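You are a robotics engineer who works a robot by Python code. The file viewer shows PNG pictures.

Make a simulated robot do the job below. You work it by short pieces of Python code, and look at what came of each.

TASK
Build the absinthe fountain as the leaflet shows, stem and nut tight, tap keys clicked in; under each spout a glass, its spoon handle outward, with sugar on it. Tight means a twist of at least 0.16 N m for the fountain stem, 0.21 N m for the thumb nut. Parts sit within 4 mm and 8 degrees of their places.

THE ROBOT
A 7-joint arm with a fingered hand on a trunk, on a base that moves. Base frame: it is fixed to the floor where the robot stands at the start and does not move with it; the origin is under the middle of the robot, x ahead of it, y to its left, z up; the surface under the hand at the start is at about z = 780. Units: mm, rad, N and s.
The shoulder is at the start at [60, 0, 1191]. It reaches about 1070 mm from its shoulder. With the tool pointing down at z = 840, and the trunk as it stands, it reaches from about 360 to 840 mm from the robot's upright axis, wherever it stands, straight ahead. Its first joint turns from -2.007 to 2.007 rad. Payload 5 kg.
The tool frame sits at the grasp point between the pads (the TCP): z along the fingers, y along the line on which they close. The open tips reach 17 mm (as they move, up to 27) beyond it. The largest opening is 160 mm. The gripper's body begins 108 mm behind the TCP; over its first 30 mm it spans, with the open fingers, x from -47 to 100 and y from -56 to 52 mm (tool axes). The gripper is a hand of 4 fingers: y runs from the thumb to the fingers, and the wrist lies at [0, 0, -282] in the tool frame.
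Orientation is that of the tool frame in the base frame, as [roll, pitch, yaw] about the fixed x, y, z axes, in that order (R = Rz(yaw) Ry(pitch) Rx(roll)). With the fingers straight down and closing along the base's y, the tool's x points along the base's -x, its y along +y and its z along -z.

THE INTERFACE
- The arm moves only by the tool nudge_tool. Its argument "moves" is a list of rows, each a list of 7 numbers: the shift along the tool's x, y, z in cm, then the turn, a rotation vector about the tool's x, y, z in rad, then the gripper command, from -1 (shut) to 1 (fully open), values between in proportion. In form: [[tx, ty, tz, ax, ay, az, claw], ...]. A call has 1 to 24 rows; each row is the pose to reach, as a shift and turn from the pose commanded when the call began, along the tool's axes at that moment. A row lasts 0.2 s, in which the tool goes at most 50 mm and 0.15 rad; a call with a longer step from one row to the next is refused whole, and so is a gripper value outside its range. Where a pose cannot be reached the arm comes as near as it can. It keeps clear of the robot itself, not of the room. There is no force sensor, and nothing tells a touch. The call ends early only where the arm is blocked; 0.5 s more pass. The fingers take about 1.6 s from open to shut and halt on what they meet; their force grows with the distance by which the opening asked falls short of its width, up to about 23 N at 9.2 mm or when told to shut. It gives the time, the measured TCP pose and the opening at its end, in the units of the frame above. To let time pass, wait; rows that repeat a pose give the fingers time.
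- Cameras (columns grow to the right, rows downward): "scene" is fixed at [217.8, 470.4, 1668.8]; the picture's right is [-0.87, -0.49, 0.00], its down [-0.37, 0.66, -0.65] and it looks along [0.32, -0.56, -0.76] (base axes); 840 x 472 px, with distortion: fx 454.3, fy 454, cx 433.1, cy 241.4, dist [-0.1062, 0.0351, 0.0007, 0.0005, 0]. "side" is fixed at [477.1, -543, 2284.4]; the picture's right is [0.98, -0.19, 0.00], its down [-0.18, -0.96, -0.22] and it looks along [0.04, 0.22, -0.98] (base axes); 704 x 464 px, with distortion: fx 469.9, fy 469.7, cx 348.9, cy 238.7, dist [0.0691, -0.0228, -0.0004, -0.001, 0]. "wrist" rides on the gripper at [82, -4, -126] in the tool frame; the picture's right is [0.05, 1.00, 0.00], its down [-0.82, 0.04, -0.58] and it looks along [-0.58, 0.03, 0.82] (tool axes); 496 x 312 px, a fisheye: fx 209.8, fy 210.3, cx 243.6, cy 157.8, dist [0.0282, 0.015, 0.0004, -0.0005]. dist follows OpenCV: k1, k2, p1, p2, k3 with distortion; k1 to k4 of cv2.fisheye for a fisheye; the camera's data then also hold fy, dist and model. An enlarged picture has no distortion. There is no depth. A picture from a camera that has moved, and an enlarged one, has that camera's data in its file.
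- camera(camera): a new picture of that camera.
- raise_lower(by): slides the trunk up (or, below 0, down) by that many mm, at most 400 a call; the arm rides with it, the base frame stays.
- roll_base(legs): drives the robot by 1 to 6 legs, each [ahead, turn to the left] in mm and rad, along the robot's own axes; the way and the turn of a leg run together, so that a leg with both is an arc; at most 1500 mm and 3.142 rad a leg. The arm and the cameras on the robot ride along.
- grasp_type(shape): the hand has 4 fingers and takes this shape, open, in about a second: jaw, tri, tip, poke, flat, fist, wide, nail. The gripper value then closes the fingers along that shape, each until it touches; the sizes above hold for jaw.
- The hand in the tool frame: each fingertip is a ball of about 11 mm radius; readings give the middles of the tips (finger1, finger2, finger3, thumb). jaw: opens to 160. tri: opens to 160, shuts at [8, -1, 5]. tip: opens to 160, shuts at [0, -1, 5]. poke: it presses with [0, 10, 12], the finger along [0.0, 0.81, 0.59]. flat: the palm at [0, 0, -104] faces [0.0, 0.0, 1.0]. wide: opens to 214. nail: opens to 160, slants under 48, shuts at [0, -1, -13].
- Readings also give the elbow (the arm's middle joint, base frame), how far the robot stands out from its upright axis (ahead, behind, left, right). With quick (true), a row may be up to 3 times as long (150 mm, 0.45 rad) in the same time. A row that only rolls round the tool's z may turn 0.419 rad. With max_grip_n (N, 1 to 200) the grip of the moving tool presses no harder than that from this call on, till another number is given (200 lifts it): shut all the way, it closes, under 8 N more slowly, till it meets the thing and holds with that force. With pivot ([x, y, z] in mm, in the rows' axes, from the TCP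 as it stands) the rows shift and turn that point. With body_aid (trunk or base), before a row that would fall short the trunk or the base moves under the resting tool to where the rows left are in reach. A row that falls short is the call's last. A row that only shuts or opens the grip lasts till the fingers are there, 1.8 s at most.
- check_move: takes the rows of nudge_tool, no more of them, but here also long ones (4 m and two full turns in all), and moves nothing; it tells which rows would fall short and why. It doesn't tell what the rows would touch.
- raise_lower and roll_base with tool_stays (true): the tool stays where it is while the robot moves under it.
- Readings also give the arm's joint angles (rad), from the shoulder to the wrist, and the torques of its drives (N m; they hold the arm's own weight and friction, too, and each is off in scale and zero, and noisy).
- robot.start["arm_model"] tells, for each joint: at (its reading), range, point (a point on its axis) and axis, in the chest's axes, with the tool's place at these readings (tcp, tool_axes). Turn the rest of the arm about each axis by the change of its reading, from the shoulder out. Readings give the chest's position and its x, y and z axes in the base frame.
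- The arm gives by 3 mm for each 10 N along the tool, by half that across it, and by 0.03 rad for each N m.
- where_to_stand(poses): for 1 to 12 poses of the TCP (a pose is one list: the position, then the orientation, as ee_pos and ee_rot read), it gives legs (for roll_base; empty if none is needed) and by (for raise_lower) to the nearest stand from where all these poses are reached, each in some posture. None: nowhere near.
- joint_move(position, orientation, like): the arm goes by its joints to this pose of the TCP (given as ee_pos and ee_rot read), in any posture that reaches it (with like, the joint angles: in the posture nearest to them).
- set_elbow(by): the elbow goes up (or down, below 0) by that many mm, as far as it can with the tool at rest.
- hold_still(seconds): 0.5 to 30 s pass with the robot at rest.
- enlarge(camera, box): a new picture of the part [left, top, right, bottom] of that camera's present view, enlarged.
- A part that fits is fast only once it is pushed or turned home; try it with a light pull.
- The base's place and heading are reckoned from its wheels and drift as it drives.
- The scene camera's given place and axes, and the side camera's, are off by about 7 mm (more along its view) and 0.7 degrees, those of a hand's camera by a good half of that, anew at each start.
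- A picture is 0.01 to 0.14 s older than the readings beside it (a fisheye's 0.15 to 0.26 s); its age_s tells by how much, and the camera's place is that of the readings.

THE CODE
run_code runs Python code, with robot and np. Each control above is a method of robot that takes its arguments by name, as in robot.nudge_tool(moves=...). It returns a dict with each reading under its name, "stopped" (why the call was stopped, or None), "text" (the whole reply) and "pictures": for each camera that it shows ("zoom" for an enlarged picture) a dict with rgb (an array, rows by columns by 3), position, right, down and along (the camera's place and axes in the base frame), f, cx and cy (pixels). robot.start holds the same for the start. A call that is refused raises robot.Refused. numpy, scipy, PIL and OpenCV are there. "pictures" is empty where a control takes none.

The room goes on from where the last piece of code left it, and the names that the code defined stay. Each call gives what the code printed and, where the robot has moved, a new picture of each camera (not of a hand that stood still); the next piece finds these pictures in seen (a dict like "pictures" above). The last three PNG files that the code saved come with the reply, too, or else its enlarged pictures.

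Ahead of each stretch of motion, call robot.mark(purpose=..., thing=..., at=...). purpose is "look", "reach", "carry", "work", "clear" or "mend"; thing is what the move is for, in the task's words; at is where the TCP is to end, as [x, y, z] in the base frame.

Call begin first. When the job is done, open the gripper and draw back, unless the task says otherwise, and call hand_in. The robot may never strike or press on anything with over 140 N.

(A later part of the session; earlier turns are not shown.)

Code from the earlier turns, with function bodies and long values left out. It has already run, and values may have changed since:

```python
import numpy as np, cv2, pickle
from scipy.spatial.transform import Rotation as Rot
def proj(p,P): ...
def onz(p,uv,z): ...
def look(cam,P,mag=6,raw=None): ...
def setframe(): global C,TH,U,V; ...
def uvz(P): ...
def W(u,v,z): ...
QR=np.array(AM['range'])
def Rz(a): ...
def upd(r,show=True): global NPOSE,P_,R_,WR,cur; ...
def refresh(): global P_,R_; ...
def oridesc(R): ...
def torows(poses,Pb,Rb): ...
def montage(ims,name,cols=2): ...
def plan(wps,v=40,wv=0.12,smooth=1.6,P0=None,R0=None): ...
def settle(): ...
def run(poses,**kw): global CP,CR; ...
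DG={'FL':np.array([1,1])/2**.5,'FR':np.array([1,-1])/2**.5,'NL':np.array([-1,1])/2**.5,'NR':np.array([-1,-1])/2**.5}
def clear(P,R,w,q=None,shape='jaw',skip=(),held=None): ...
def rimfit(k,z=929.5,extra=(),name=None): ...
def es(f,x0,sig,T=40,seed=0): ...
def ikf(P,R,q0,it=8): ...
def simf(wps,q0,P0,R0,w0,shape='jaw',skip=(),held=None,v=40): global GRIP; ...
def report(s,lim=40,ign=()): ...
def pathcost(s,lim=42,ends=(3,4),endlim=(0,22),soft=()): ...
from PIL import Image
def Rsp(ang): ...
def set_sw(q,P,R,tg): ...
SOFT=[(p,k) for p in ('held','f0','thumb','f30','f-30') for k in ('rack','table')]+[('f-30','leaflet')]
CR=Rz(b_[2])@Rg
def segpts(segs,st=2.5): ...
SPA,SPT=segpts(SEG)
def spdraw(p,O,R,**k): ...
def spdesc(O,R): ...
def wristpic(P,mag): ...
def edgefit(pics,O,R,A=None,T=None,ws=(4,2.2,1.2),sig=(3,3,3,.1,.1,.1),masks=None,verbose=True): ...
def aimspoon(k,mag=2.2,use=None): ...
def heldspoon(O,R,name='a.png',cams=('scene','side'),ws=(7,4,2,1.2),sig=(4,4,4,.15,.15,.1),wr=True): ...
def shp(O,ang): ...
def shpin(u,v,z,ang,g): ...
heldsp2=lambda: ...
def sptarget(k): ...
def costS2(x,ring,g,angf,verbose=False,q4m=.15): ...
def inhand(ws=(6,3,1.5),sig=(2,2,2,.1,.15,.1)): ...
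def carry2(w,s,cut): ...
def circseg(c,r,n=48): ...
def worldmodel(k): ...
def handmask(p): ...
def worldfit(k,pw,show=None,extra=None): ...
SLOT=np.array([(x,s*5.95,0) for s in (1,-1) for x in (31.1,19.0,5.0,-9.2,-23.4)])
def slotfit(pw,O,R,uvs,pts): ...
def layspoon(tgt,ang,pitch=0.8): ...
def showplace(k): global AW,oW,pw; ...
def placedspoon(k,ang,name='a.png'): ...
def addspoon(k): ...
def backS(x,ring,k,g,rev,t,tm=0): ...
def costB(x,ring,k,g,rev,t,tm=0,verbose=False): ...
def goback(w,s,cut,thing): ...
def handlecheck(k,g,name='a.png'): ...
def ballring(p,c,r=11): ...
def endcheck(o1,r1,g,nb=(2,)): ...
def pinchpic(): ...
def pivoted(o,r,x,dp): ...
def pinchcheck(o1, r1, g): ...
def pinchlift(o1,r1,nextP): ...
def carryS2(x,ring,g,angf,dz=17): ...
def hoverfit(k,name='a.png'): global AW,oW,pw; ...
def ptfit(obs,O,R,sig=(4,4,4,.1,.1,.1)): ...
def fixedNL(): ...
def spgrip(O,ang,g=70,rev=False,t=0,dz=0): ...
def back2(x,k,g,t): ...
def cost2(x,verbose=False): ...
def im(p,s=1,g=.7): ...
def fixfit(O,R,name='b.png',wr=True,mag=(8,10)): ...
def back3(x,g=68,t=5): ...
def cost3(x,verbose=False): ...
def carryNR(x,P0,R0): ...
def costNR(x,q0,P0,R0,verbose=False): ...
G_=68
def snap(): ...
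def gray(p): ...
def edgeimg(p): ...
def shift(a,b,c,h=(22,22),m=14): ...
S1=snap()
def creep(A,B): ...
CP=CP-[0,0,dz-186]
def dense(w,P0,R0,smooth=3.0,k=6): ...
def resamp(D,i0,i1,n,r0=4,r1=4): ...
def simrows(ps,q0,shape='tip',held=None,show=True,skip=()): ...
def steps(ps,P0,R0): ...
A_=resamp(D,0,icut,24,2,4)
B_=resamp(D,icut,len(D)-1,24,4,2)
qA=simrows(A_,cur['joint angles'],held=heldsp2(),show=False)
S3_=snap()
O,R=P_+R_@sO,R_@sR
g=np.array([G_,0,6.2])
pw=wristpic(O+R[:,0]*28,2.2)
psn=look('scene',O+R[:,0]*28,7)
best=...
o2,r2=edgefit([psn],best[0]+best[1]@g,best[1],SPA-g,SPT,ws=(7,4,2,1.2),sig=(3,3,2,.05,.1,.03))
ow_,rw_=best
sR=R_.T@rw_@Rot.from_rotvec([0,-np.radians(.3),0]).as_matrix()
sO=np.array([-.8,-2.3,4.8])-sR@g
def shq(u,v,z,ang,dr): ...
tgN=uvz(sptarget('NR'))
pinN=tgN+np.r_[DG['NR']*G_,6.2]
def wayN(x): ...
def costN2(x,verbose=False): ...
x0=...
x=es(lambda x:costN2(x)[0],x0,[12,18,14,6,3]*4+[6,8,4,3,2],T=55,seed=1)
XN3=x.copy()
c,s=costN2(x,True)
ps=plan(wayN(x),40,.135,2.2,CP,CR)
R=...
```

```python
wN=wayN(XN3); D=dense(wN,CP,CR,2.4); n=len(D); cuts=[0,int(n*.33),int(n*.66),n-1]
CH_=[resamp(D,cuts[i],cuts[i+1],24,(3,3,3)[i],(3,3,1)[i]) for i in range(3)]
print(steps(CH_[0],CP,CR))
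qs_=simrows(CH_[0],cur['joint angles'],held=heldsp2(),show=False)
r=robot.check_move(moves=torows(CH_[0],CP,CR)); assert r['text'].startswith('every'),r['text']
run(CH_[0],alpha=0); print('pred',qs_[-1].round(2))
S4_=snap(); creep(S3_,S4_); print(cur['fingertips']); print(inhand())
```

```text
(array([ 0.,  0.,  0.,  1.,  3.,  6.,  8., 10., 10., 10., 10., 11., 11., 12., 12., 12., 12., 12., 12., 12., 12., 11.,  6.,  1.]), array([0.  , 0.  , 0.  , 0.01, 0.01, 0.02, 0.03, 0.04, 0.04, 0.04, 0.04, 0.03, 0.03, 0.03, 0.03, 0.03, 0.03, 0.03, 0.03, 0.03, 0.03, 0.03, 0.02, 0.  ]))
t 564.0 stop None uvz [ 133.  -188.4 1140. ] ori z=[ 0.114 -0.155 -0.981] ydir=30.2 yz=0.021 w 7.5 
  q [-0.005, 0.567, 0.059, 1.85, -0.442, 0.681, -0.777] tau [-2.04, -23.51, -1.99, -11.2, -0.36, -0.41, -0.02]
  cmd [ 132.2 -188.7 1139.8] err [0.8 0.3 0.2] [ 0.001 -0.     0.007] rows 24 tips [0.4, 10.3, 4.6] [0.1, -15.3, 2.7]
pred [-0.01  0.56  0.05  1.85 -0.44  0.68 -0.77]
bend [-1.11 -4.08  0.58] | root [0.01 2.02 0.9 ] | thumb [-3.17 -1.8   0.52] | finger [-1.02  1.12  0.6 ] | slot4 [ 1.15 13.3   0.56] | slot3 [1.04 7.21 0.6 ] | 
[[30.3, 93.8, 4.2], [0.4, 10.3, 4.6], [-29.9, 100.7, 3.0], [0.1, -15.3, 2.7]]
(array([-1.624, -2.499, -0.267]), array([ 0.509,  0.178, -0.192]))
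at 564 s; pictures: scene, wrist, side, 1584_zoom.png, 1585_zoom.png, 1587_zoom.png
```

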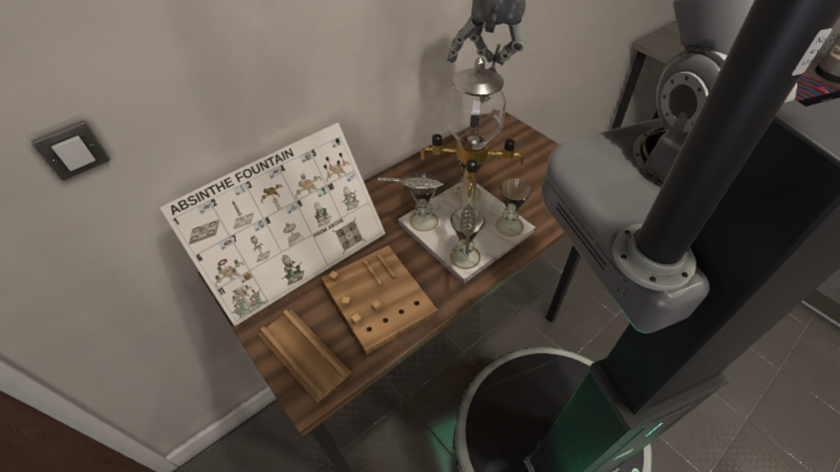

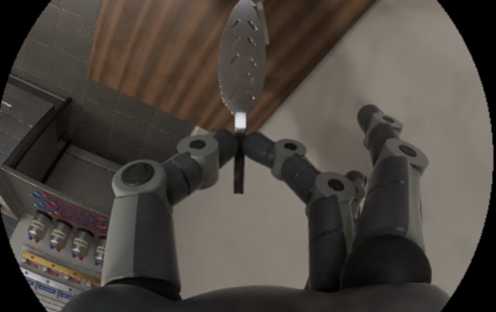

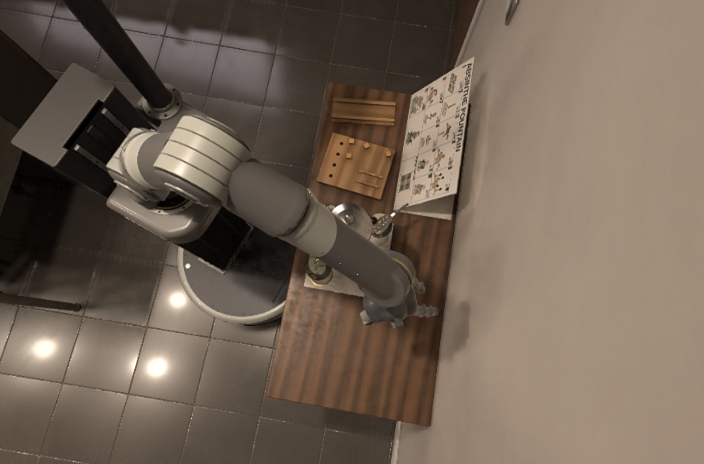

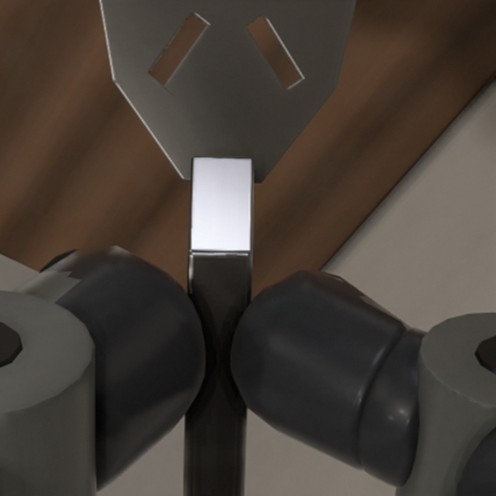

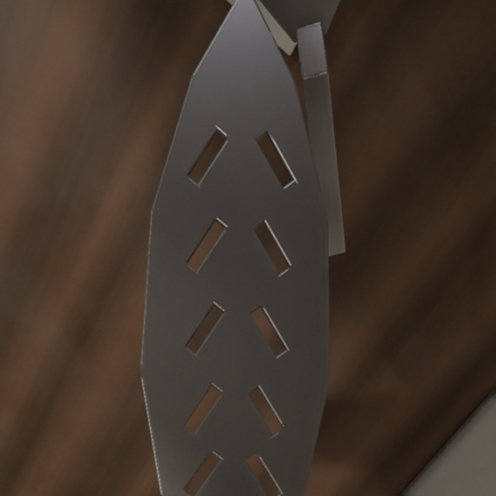

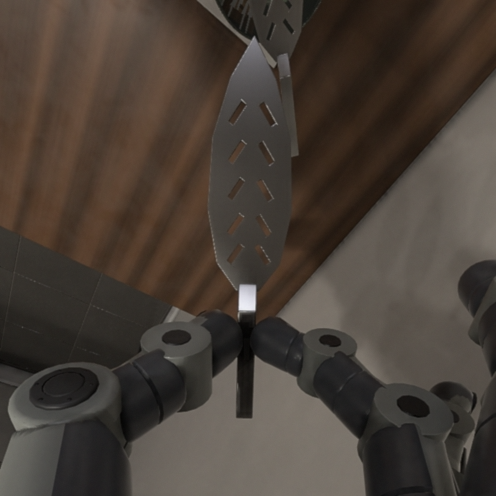

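```python
g=np.array([G_,0,6.2]); pin_=sO+sR@g
sR=sR@Rot.from_rotvec(np.radians([-.8,-2.5-1.5,-.2])).as_matrix(); sO=pin_-sR@g
print(spdesc(P_+R_@sO,R_@sR))
def wayN(x):
    return [(*shq(*x[5*i:5*i+5]),None,42) for i in range(len(x)//5)]+[(*shq(pinN[0],pinN[1],pinN[2]+34,-135,9),None,24)]
def costN3(x,verbose=False):
    s=simf(wayN(x),cur['joint angles'],CP,CR,8,shape='tip',held=heldsp2())
    if verbose: report(s,45,ign=SOFT)
    s2=dict(s); q=s['qs']; mm=np.minimum(q-QR[:,0],QR[:,1]-q); mm[:,3]+=.17; s2['marg']=mm.min(1)
    j=s['names'].index('NR'); m=(s['lab']=='held')&(s['row']<s['n']-3); ex=2*max(0,20-s['M'][j][m].min())
    return pathcost(s2,lim=36,ends=(1,4),endlim=(0,12),soft=[('held','NR')])+ex+10*max(0,.3-abs(q[:,5]).min()),s
x0=np.array([10,-250,1060,-92,24, -110,-215,1000,-120,15, -124,-150,978,-133,10.])
x=es(lambda x:costN3(x)[0],x0,[18,18,14,6,3]*2+[6,8,4,3,2],T=40,seed=1); XN4=x.copy()
c,s=costN3(x,True)
D=dense(wayN(x),CP,CR,2.0); E_=resamp(D,0,len(D)-1,s['n']+1,1.5,1)
print(steps(E_,CP,CR)); qs_=simrows(E_,cur['joint angles'],held=heldsp2())
print(robot.check_move(moves=torows(E_,CP,CR))['text'][:300])
Pl,Rl=shq(pinN[0],pinN[1],pinN[2],-135,9); print(oridesc(Rl),ikf(Pl,Rl,qs_[-1])[0].round(2),{k:round(v) for k,v in clear(Pl,Rl,8,qs_[-1],'tip').items()})
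```

```text
O [ 104.3 -143.9 1094.4] head -59.7 pitch(handle up) 31.7 roll -0.9
evals 857 cost 21.4 [  10. -243. 1059.  -93.   18.  -64. -222. 1018. -111.    9. -129. -150.  971. -130.   12.]
rows 13 err 0.1 marg 0.04 q [ 0.68  0.76  0.4   2.52  0.49 -0.19 -0.33] sw 17 dqmax 0.19 [(12, 10, 'held/NR'), (35, 12, 'thumb/NR'), (36, 12, 'cam/stem'), (36, 12, 'f0/NR'), (37, 1, 'held/tapFR'), (38, 9, 'held/tapNR'), (41, 12, 'cam/tapNR'), (45, 12, 'held/stem')]
(array([ 0., 11., 31., 34., 34., 33., 32., 33., 34., 40., 42., 29., 12.,  0.]), array([0.  , 0.04, 0.13, 0.14, 0.14, 0.14, 0.13, 0.14, 0.13, 0.13, 0.13, 0.1 , 0.05, 0.  ]))
0 [ 132. -189. 1140.] [-0.01  0.56  0.05  1.85 -0.44  0.68 -0.77] [(43, 'held/tapFR'), (57, 'cam/stem')] 
1 [ 124. -192. 1134.] [ 0.    0.56  0.05  1.87 -0.42  0.68 -0.75] [(40, 'held/tapFR'), (55, 'cam/stem')] 
2 [  99. -204. 1119.] [ 0.06  0.57  0.06  1.9  -0.36  0.65 -0.73] [(38, 'held/tapFR'), (53, 'cam/stem')] 
3 [  72. -215. 1102.] [ 0.12  0.58  0.06  1.94 -0.29  0.63 -0.7 ] [(44, 'held/tapFR'), (56, 'cam/stem')] 
4 [  46. -227. 1085.] [ 0.2   0.6   0.07  1.97 -0.22  0.61 -0.69] [(57, 'held/tapFR')] 
5 [  19. -238. 1069.] [ 0.27  0.61  0.08  2.   -0.14  0.59 -0.69] [] 
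6 [  -8. -237. 1053.] [ 0.36  0.63  0.11  2.06 -0.05  0.54 -0.68] [] 
7 [ -36. -230. 1037.] [ 0.46  0.64  0.15  2.13  0.05  0.47 -0.68] [] 
8 [ -63. -218. 1021.] [ 0.54  0.65  0.2   2.21  0.15  0.38 -0.67] [(56, 'held/tapNR')] 
9 [ -89. -193. 1003.] [ 0.55  0.66  0.21  2.32  0.26  0.21 -0.57] [(40, 'held/NR'), (41, 'held/tapNR')] 
10 [-114. -165.  985.] [ 0.56  0.69  0.25  2.43  0.39  0.01 -0.46] [(19, 'held/NR'), (41, 'held/tapNR')] 
11 [-126. -140.  976.] [ 0.63  0.74  0.34  2.5   0.47 -0.14 -0.37] [(12, 'held/NR'), (42, 'cam/stem')] 
12 [-125. -128.  976.] [ 0.68  0.76  0.4   2.52  0.49 -0.19 -0.34] [(16, 'held/NR'), (35, 'thumb/NR')] 
13 [-125. -127.  976.] [ 0.68  0.76  0.4   2.52  0.49 -0.19 -0.33] [(16, 'held/NR'), (35, 'thumb/NR')] 
every row is in reach
fingertips at the last pose, as now bent (base frame): [[424.0, -424.0, 982.0], [365.0, -359.0, 972.0], [373.0, -454.0, 971.0], [354.0, -335.0, 973.0]]
z=[ 0.17   0.116 -0.979] ydir=-45.4 yz=0.037 [ 0.69  0.88  0.39  2.48  0.48 -0.28 -0.32] {('cam', 'stem'): 36, ('f30', 'tapNR'): 56, ('palm', 'tapNR'): 53, ('cam', 'tapNR'): 15, ('thumb', 'NR'): 18, ('f0', 'NR'): 19}
at 564 s; pictures: scene, wrist, side
```

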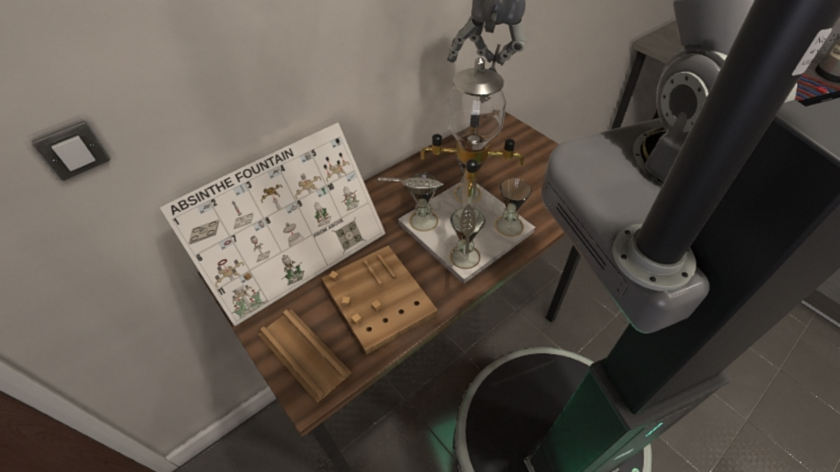

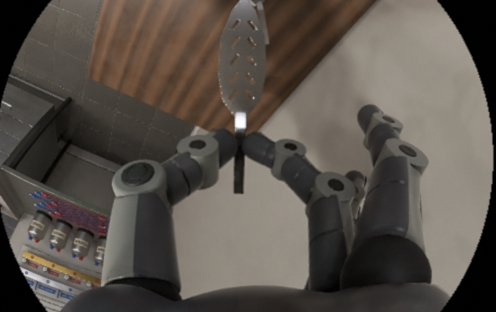

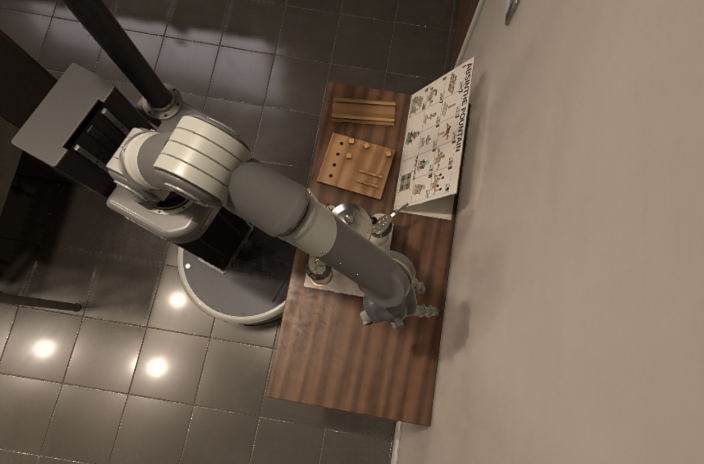

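```python
x=XN4.copy(); x[10:]=[-126,-154,978,-130,9]
D=dense(wayN(x),CP,CR,2.0); E_=resamp(D,0,len(D)-1,15,1.5,1.5)
qs_=simrows(E_,cur['joint angles'],held=heldsp2(),show=False); st=steps(E_,CP,CR); print(st,[round(min(clear(p[0],p[1],8,q,'tip',(),heldsp2()).values(),default=60)) for p,q in zip(E_,qs_)])
r=robot.check_move(moves=torows(E_,CP,CR)); assert r['text'].startswith('every'),r['text']
run(E_,alpha=0); settle(); print('pred',qs_[-1].round(2),cur['width'],cur['fingertips'])
O,R=P_+R_@sO,R_@sR; print('reading',spdesc(O,R))
hs_=heldspoon(O,R)
```

```text
(array([ 0.,  9., 29., 32., 32., 32., 30., 31., 31., 35., 39., 35., 22.,  6.,  0.]), array([0.  , 0.04, 0.12, 0.13, 0.13, 0.13, 0.13, 0.13, 0.13, 0.12, 0.13, 0.12, 0.07, 0.02, 0.  ])) [43, 40, 37, 42, 54, 60, 60, 60, 60, 46, 33, 22, 16, 16, 16]
t 567.3 stop None uvz [-122.1 -127.6  976.5] ori z=[ 0.173  0.115 -0.978] ydir=-45.2 yz=0.041 w 3.4 
  q [0.686, 0.763, 0.401, 2.515, 0.508, -0.188, -0.363] tau [-2.31, -16.93, 1.07, -2.52, -0.33, -0.02, -0.21]
  cmd [-124.7 -127.2  976.1] err [ 2.5 -0.3  0.4] [-0.001 -0.003  0.004] rows 15 tips [0.4, 12.8, 7.0] [-0.1, -15.1, 4.4]
pred [ 0.7   0.76  0.41  2.52  0.53 -0.19 -0.38] 3.4 [[29.8, 124.9, -14.8], [0.4, 12.8, 7.0], [-29.7, 124.8, -14.2], [-0.1, -15.1, 4.4]]
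reading O [-76.9 -79.  954.7] head -134.7 pitch(handle up) 9.0 roll 0.1
dx [-1.75 -0.73 -1.31] drot [-14.2  -2.6  -0.7] n [36, 61] inl 0.56
fixed: O [-76.4 -77.4 953.2] head -135.1 pitch(handle up) 11.7 roll -13.8
dx [-3.72  0.07 -1.8 ] drot [-13.2  -8.4  -3.6] n [89] inl 0.58
wrist: O [-74.3 -74.8 950.7] head -135.4 pitch(handle up) 20.8 roll -25.3
at 568 s; pictures: scene, wrist, side, a.png
```

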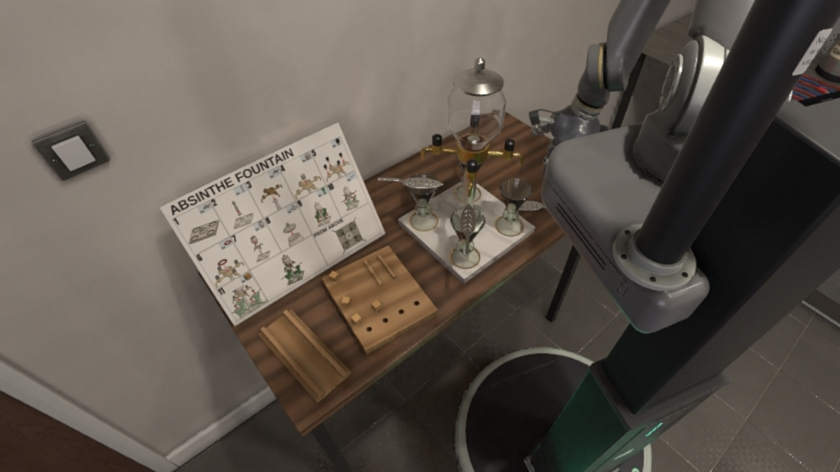

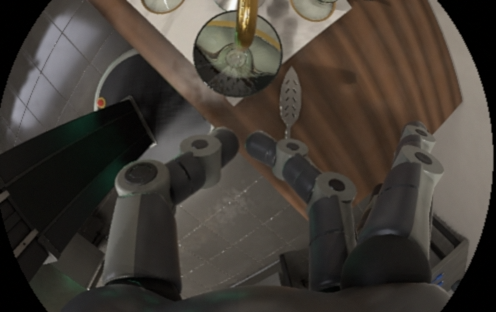

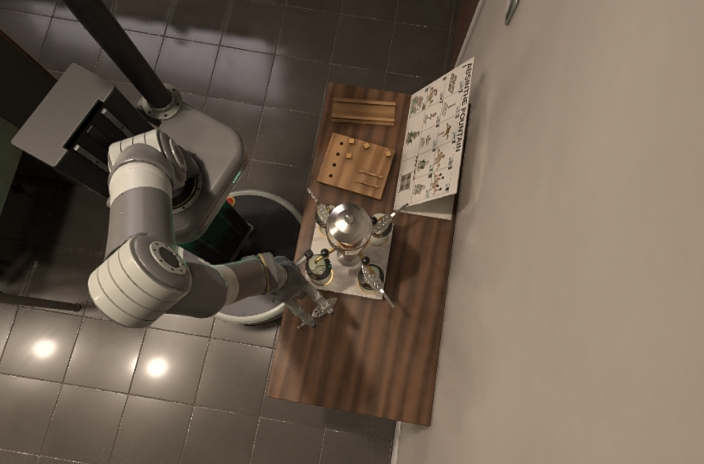

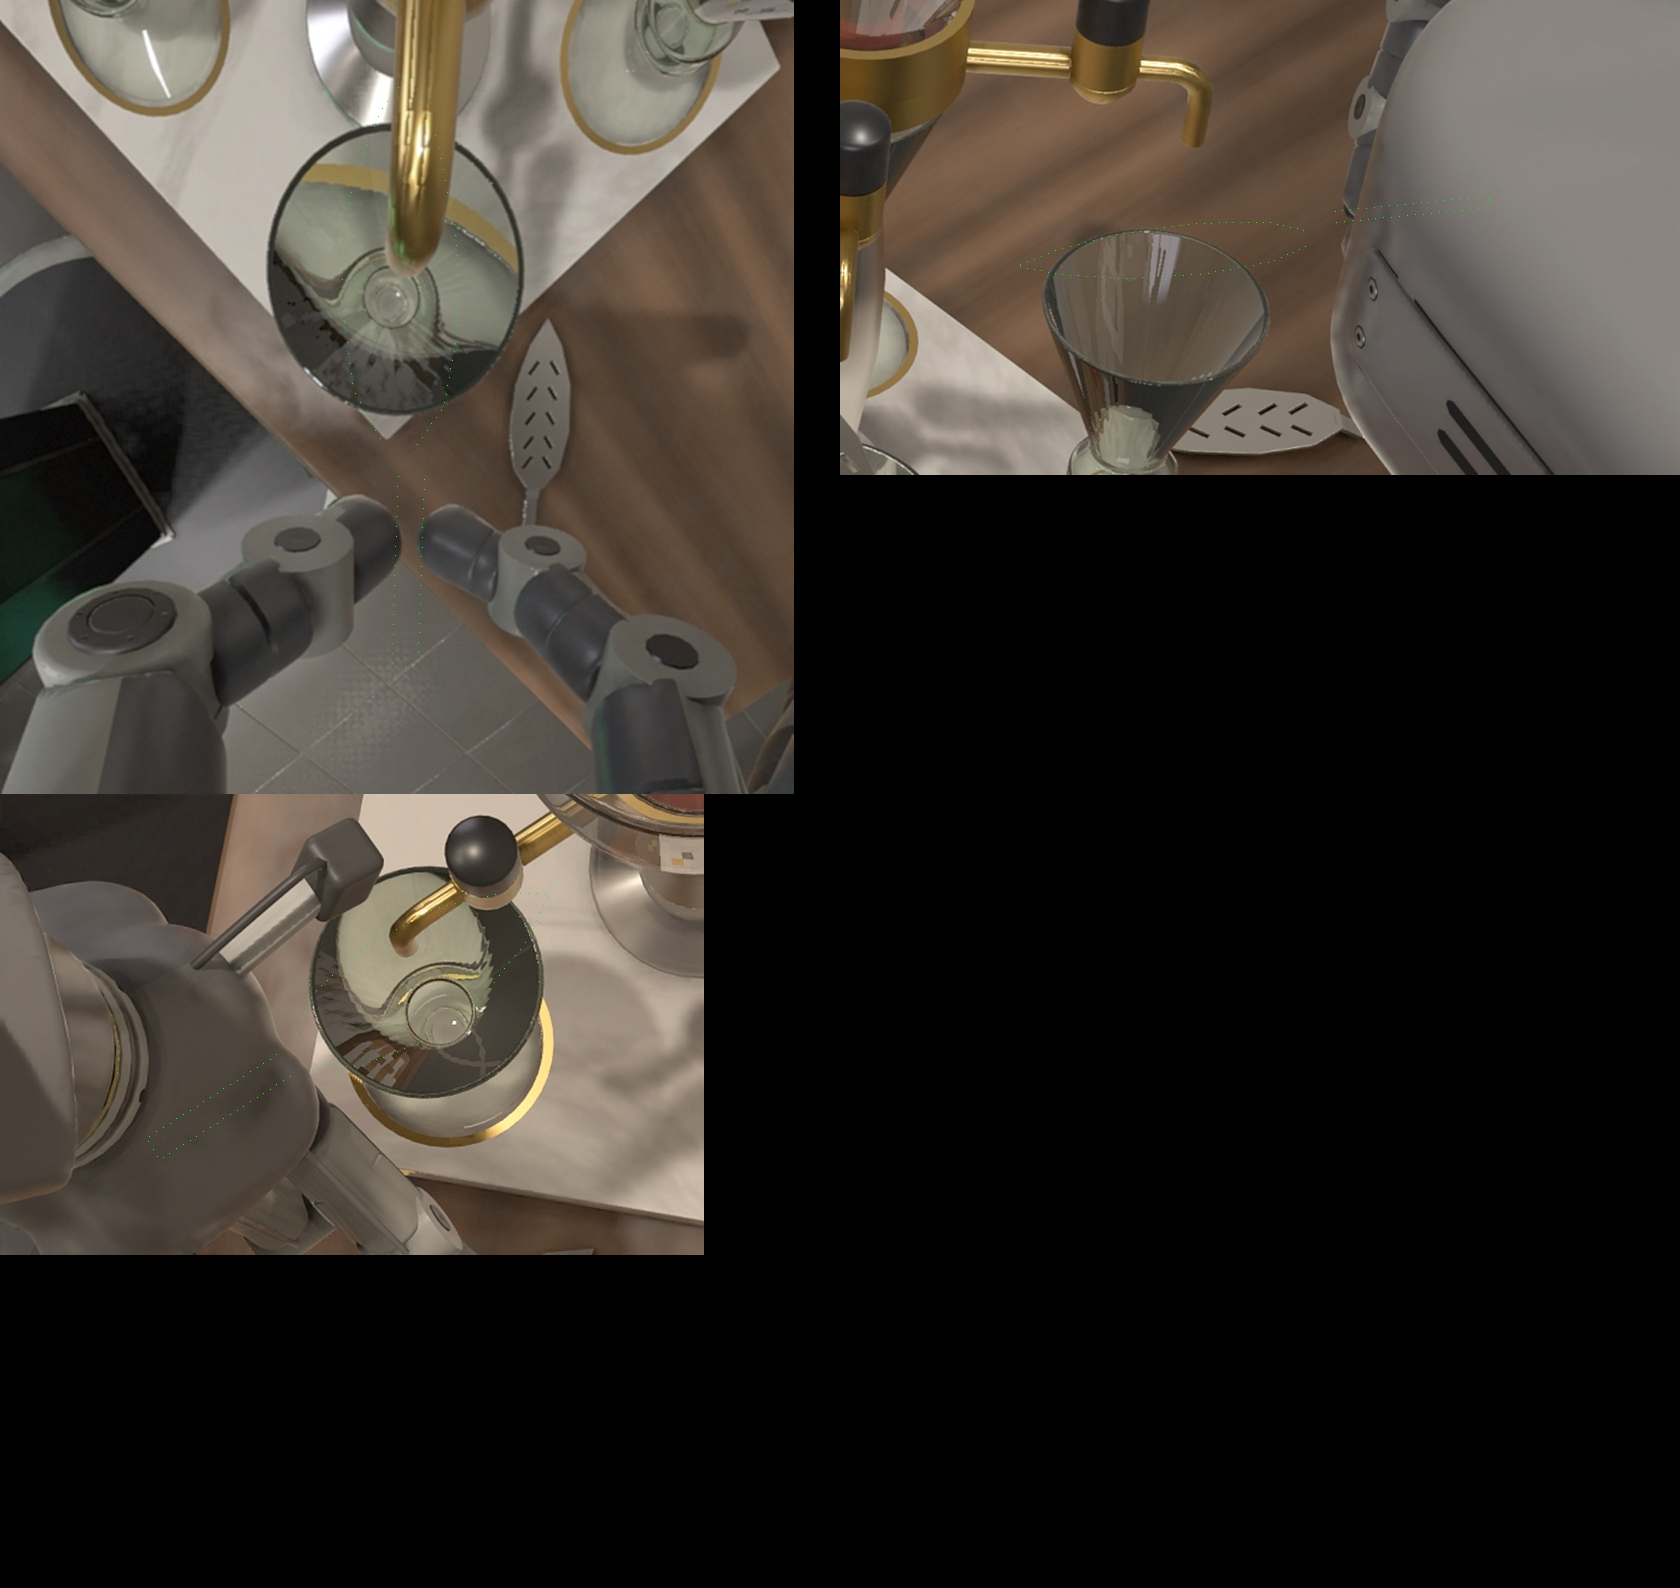

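```python
Og=W(-85,-190,781.7)
pw=wristpic(Og+Rsp(np.radians(-135))[:,0]*20,3.2); pd_=look('side',W(-105,-215,782),8); ps_=look('scene',W(-85,-190,782),8)
Image.fromarray(im(pw,2.4)).save('a.png'); Image.fromarray(im(pd_,2)).save('b.png'); Image.fromarray(im(ps_,2)).save('c.png')
```

```text
at 568 s; pictures: a.png, b.png, c.png
```

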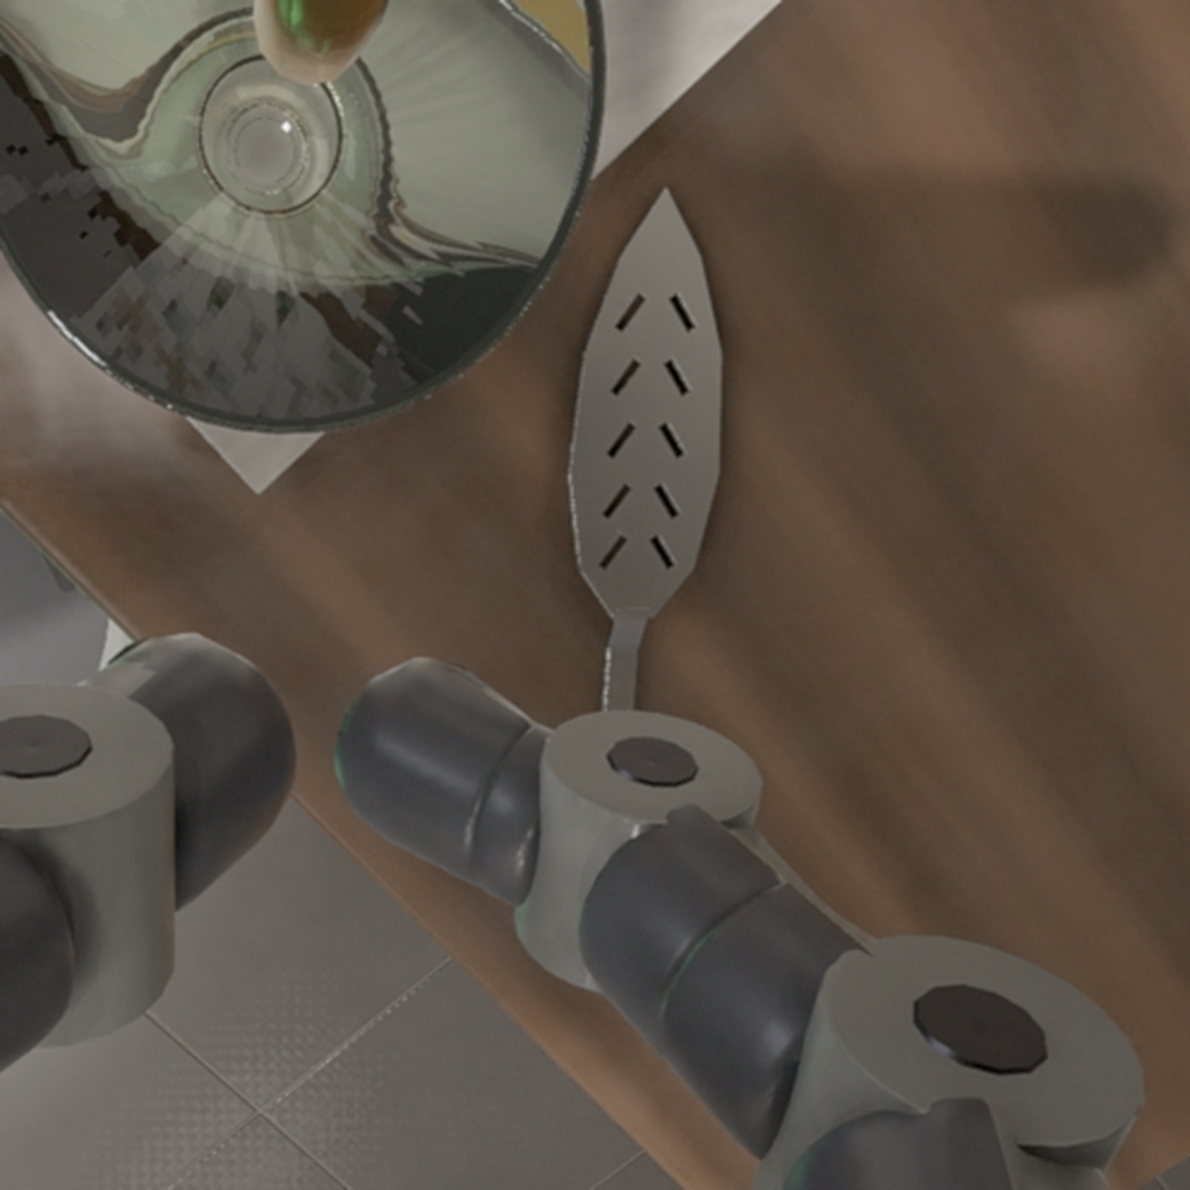

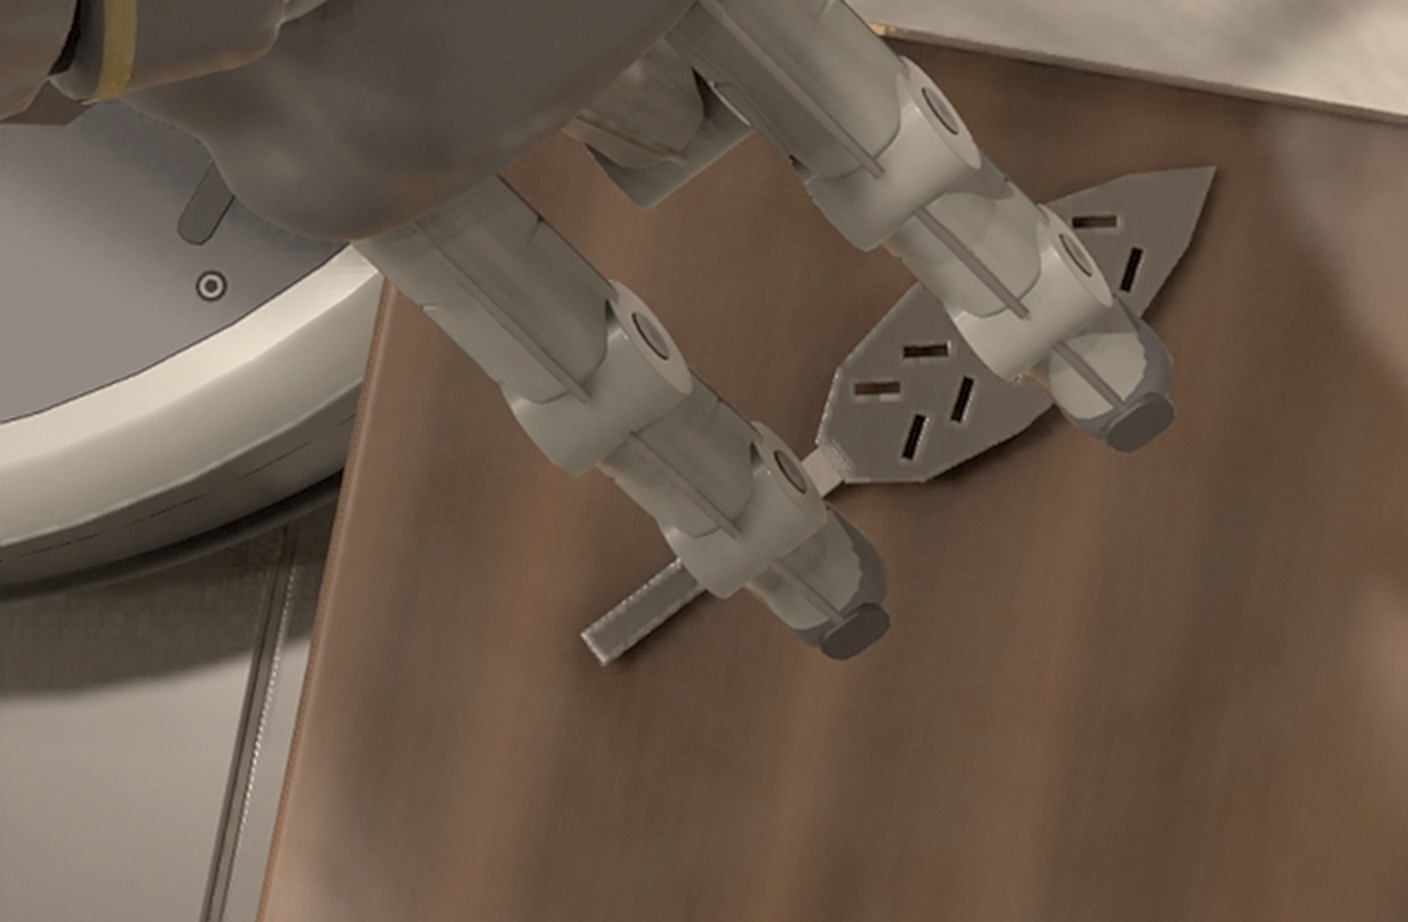

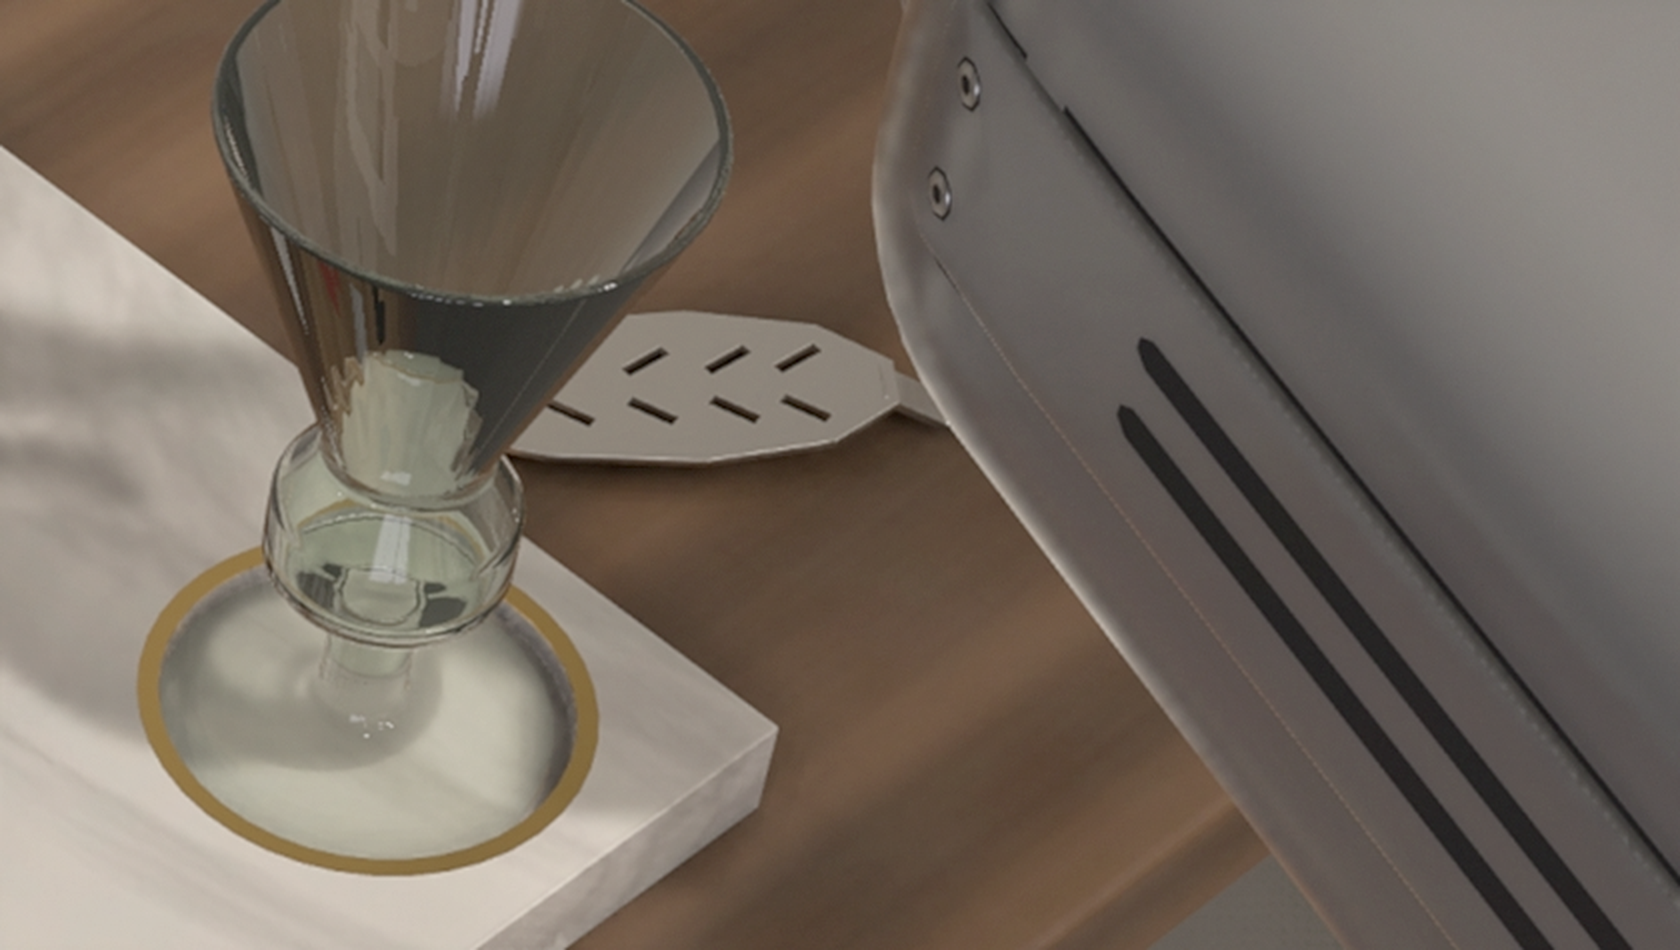

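```python
f2=lambda uv,s=2:(np.array(uv,float)+.5)/s-.5
# frame with z = up normal of the visible face; heading -135: +y = heading -45 (the -v/+u side)
obs=[]
for X,uv in zip(SLOT,[(798,357),(727,358),(646,360),None,None,(806,408),(735,409),(653,411),(570,413),None]):
    if uv: obs.append((ps_,X,f2(uv)))
for X,uv in zip(SLOT,[(915,437),(962,399),None,None,(1131,270),(877,389),(926,351),None,None,(1094,221)]):
    if uv: obs.append((pd_,X,f2(uv)))
obs.append((pd_,(-49.7,0,0),f2((1216,167))))
o,r=ptfit(obs,W(-70,-180,785),Rsp(np.radians(-133)),sig=(30,30,10,.3,.3,.3)); print('fixed',spdesc(o,r))
obw=[(pw,X,f2(uv,2.4)) for X,uv in zip(SLOT,[(661,552),(666,501),(671,440),(677,377),(682,312),(613,552),(617,501),(621,440),(626,377),(630,312)])]+[(pw,(-49.7,0,0),f2((666,187),2.4))]
ow,rw=ptfit(obw,o,r,sig=(8,8,2,.1,.1,.1)); print('wrist',spdesc(ow,rw))
for z in (7,-7):
    print(z,'handle end side px',(proj(pd_,o+r@[106.1,0,z])*2).round(0),'obs (592,650); world',uvz(o+r@[106.1,0,z]).round(1),'| bend wrist',(proj(pw,ow+rw@[55.5,0,z])*2.4).round(0),'obs (622,650) | bend scene',(proj(ps_,o+r@[55.5,-4,z])*2).round(0),'tip',uvz(o+r@[-49.7,0,0]).round(1))
print(len(SPA),SPA[::6].round(1).tolist())
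```

```text
res px [-0.3 -0.2 -0.1  0.1 -0.3  0.1 -0.5 -0.3 -0.4  0.  -0.4 -0.1 -0.4 -0.2 -1.3 -0.  -0.5  0.3 -0.4 -0.3 -0.2  0.3 -0.4  0.6  0.1  0.8  0.1 -0.5]
fixed O [ -48.  -177.3  784.2] head -132.3 pitch(handle up) 3.8 roll 2.1
res px [ 0.3  0.  -0.   0.   0.   0.2 -0.2  0.1 -0.   0.1 -0.  -0.  -0.1 -0.1  0.   0.1 -0.1 -0.   0.2 -0.1  0.  -0.3]
wrist O [ -47.  -176.1  783.8] head -132.7 pitch(handle up) 4.4 roll 2.0
7 handle end side px [586. 643.] obs (592,650); world [-119.1 -255.1  798.2] | bend wrist [635. 656.] obs (622,650) | bend scene [952. 368.] tip [ -14.6 -140.6  780.9]
-7 handle end side px [592. 651.] obs (592,650); world [-119.3 -256.1  784.3] | bend wrist [622. 645.] obs (622,650) | bend scene [941. 423.] tip [ -14.6 -140.6  780.9]
121 [[-48.5, 0.7, 0.0], [-34.2, 9.2, 0.0], [-18.4, 14.6, 0.0], [-2.2, 16.9, 0.0], [13.8, 17.8, 0.0], [28.6, 15.1, 0.0], [42.2, 8.8, 0.0], [-41.4, -5.1, 0.0], [-26.3, -12.0, 0.0], [-10.4, -16.3, 0.0], [5.8, -17.5, 0.0], [21.2, -16.4, 0.0], [35.8, -13.2, 0.0], [56.8, 4.0, 7.0], [71.9, 4.0, 7.0], [87.1, 4.0, 7.0], [102.3, 4.0, 7.0], [66.9, -4.0, 7.0], [82.1, -4.0, 7.0], [97.2, -4.0, 7.0], [106.1, 2.7, 7.0]]
at 568 s; pictures: none, as the robot has not moved
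```

```python
OD,RD=o.copy(),r.copy()   # face-down spoon, frame on its upper face
# table edge from the side picture
for uv in [(385,280),(345,470),(305,680),(263,900),(392,290),(353,470),(313,680),(272,900)]:
    print(uv,uvz(onz(pd_,f2(uv),780)).round(1))
print({k:uvz(rimfit(k)).round(1) for k in ('NR',)})
```

```text
(385, 280) [-175.1 -191.3  780. ]
(345, 470) [-175.5 -229.6  780. ]
(305, 680) [-175.  -271.3  780. ]
(263, 900) [-174.6 -314.5  780. ]
(392, 290) [-173.3 -193.   780. ]
(353, 470) [-173.9 -229.3  780. ]
(313, 680) [-173.5 -271.   780. ]
(272, 900) [-172.9 -314.2  780. ]
NR rim [-77.49 -76.6  928.81] 0.56
{'NR': array([-77.5, -76.6, 928.8])}
at 568 s; pictures: 1602_zoom.png, 1603_zoom.png
```

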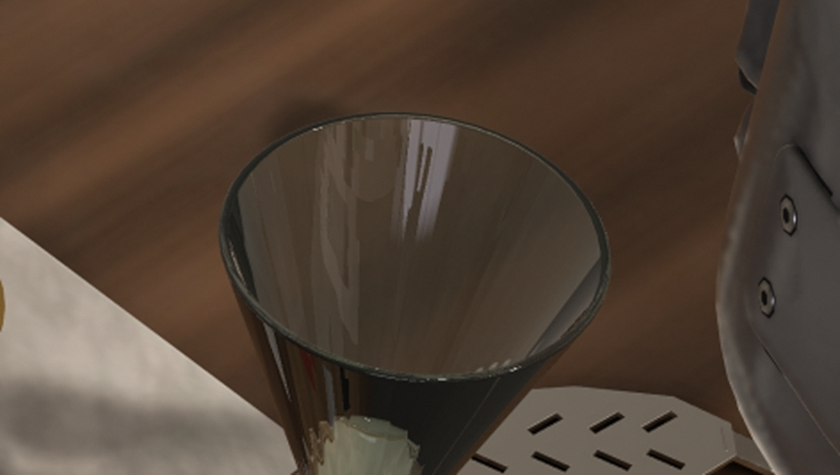

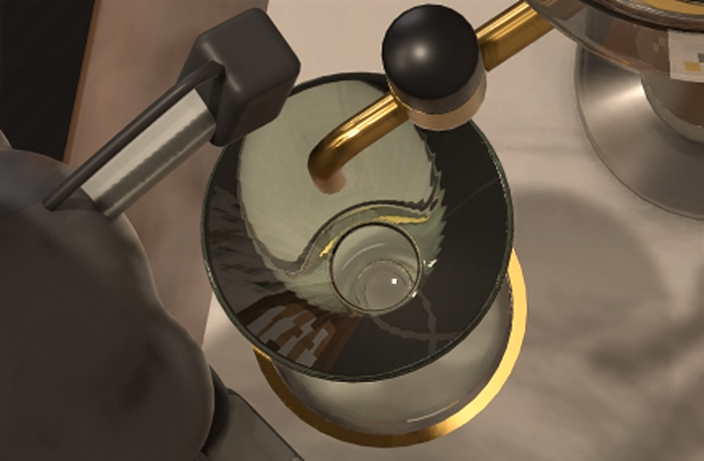

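```python
IDLE=np.array([0,124.7,-14.5])
def presspose(c,ang,pitch=3.8,th=17):
    # c: point on the blade's upper face midway between the two idle fingertips
    Rs_=Rsp(np.radians(ang))@Rot.from_rotvec([0,-np.radians(pitch),0]).as_matrix()
    R=Rs_@np.diag([1.,-1,-1])@Rot.from_rotvec([np.radians(th),0,0]).as_matrix()
    return c+Rs_[:,2]*11-R@IDLE,R
def flatR(h,roll,pitch=0):
    # tool z along heading h, pitched down by pitch; roll 0: fingers up / thumb below
    a=TH+np.radians(h); z=np.array([np.cos(a),np.sin(a),0]); y=np.array([0,0,1.]); R=np.c_[np.cross(y,z),y,z]
    return R@Rot.from_rotvec([np.radians(pitch),0,0]).as_matrix()@Rz(np.radians(roll))
PIN=np.array([0,-1.5,5.])
def flatpose(p,h,roll,pitch=0):
    R=flatR(h,roll,pitch); return p-R@PIN,R
print(oridesc(flatR(20,0,10)),(Rz(-TH)@flatR(20,0,10)).round(2))
Pp,Rp=presspose(OD,-132.3); print(uvz(Pp).round(0),oridesc(Rp))
q0=np.array(cur['joint angles'])
def via(P,R,P2,R2,a,dP=(0,0,0),sgn=None):
    rv=Rot.from_matrix(R2@R.T).as_rotvec()
    if sgn is not None and np.sign(rv[2])!=sgn: rv=rv*(1-2*np.pi/np.linalg.norm(rv))
    return P+a*(P2-P)+Rz(TH)@np.array(dP,float),Rot.from_rotvec(rv*a).as_matrix()@R
for sg in (1,-1):
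    w=[(*via(CP,CR,Pp+[0,0,40],Rp,.33,(0,-90,30),sg),None),(*via(CP,CR,Pp+[0,0,40],Rp,.66,(0,-70,20),sg),None),(Pp+[0,0,40],Rp,None),(Pp,Rp,None,10)]
    s=simf(w,q0,CP,CR,4,shape='tip'); print(sg,end=' '); report(s,45); print(s['qs'][::4].round(2))
```

```text
z=[ 0.925  0.337 -0.174] ydir=20.0 yz=0.985 [[-0.34  0.16  0.93]
 [ 0.94  0.06  0.34]
 [ 0.    0.98 -0.17]]
[  45. -259.  818.] z=[ 0.174 -0.244 -0.954] ydir=138.9 yz=-0.292
1 rows 31 err 0.5 marg 0.05 q [-0.3   1.3  -0.43  1.84 -0.7  -0.31 -1.67] sw -28 dqmax 0.09 [(-4, 30, 'f-30/table'), (0, 30, 'f30/table'), (12, 30, 'f0/table'), (19, 29, 'f-30/plinth'), (22, 30, 'thumb/table'), (25, 30, 'fore/stem'), (36, 0, 'thumb/NR'), (37, 0, 'cam/stem'), (37, 0, 'f0/NR'), (41, 0, 'cam/tapNR')]
[[ 0.69  0.76  0.4   2.51  0.51 -0.19 -0.36]
 [ 0.51  0.73  0.2   2.37  0.32  0.04 -0.62]
 [ 0.39  0.77  0.06  2.17 -0.    0.24 -0.91]
 [ 0.3   0.84  0.01  2.06 -0.25  0.27 -1.14]
 [ 0.19  0.92 -0.05  1.99 -0.47  0.21 -1.33]
 [ 0.03  1.01 -0.15  1.96 -0.66  0.07 -1.48]
 [-0.18  1.12 -0.33  1.93 -0.77 -0.15 -1.6 ]
 [-0.29  1.25 -0.42  1.88 -0.73 -0.29 -1.67]]
-1 rows 29 err 0.5 marg 0.05 q [ 0.92  1.61  0.87  1.84  1.24 -1.13  1.95] sw 65 dqmax 0.14 [(-4, 28, 'f-30/table'), (0, 28, 'f30/table'), (12, 28, 'f0/table'), (19, 27, 'f-30/plinth'), (22, 28, 'thumb/table'), (35, 0, 'thumb/NR'), (37, 0, 'cam/stem'), (37, 0, 'f0/NR'), (42, 0, 'cam/tapNR')]
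[[ 0.69  0.76  0.4   2.51  0.51 -0.19 -0.36]
 [ 0.85  0.81  0.46  2.43  0.6  -0.16 -0.22]
 [ 0.98  0.88  0.51  2.3   0.79 -0.17  0.01]
 [ 1.1   1.06  0.68  2.24  0.96 -0.44  0.4 ]
 [ 1.13  1.25  0.79  2.16  1.06 -0.74  0.9 ]
 [ 1.05  1.41  0.86  2.06  1.17 -1.    1.46]
 [ 0.94  1.53  0.9   1.92  1.3  -1.15  1.94]
 [ 0.92  1.61  0.87  1.85  1.24 -1.13  1.95]]
at 568 s; pictures: none, as the robot has not moved
```

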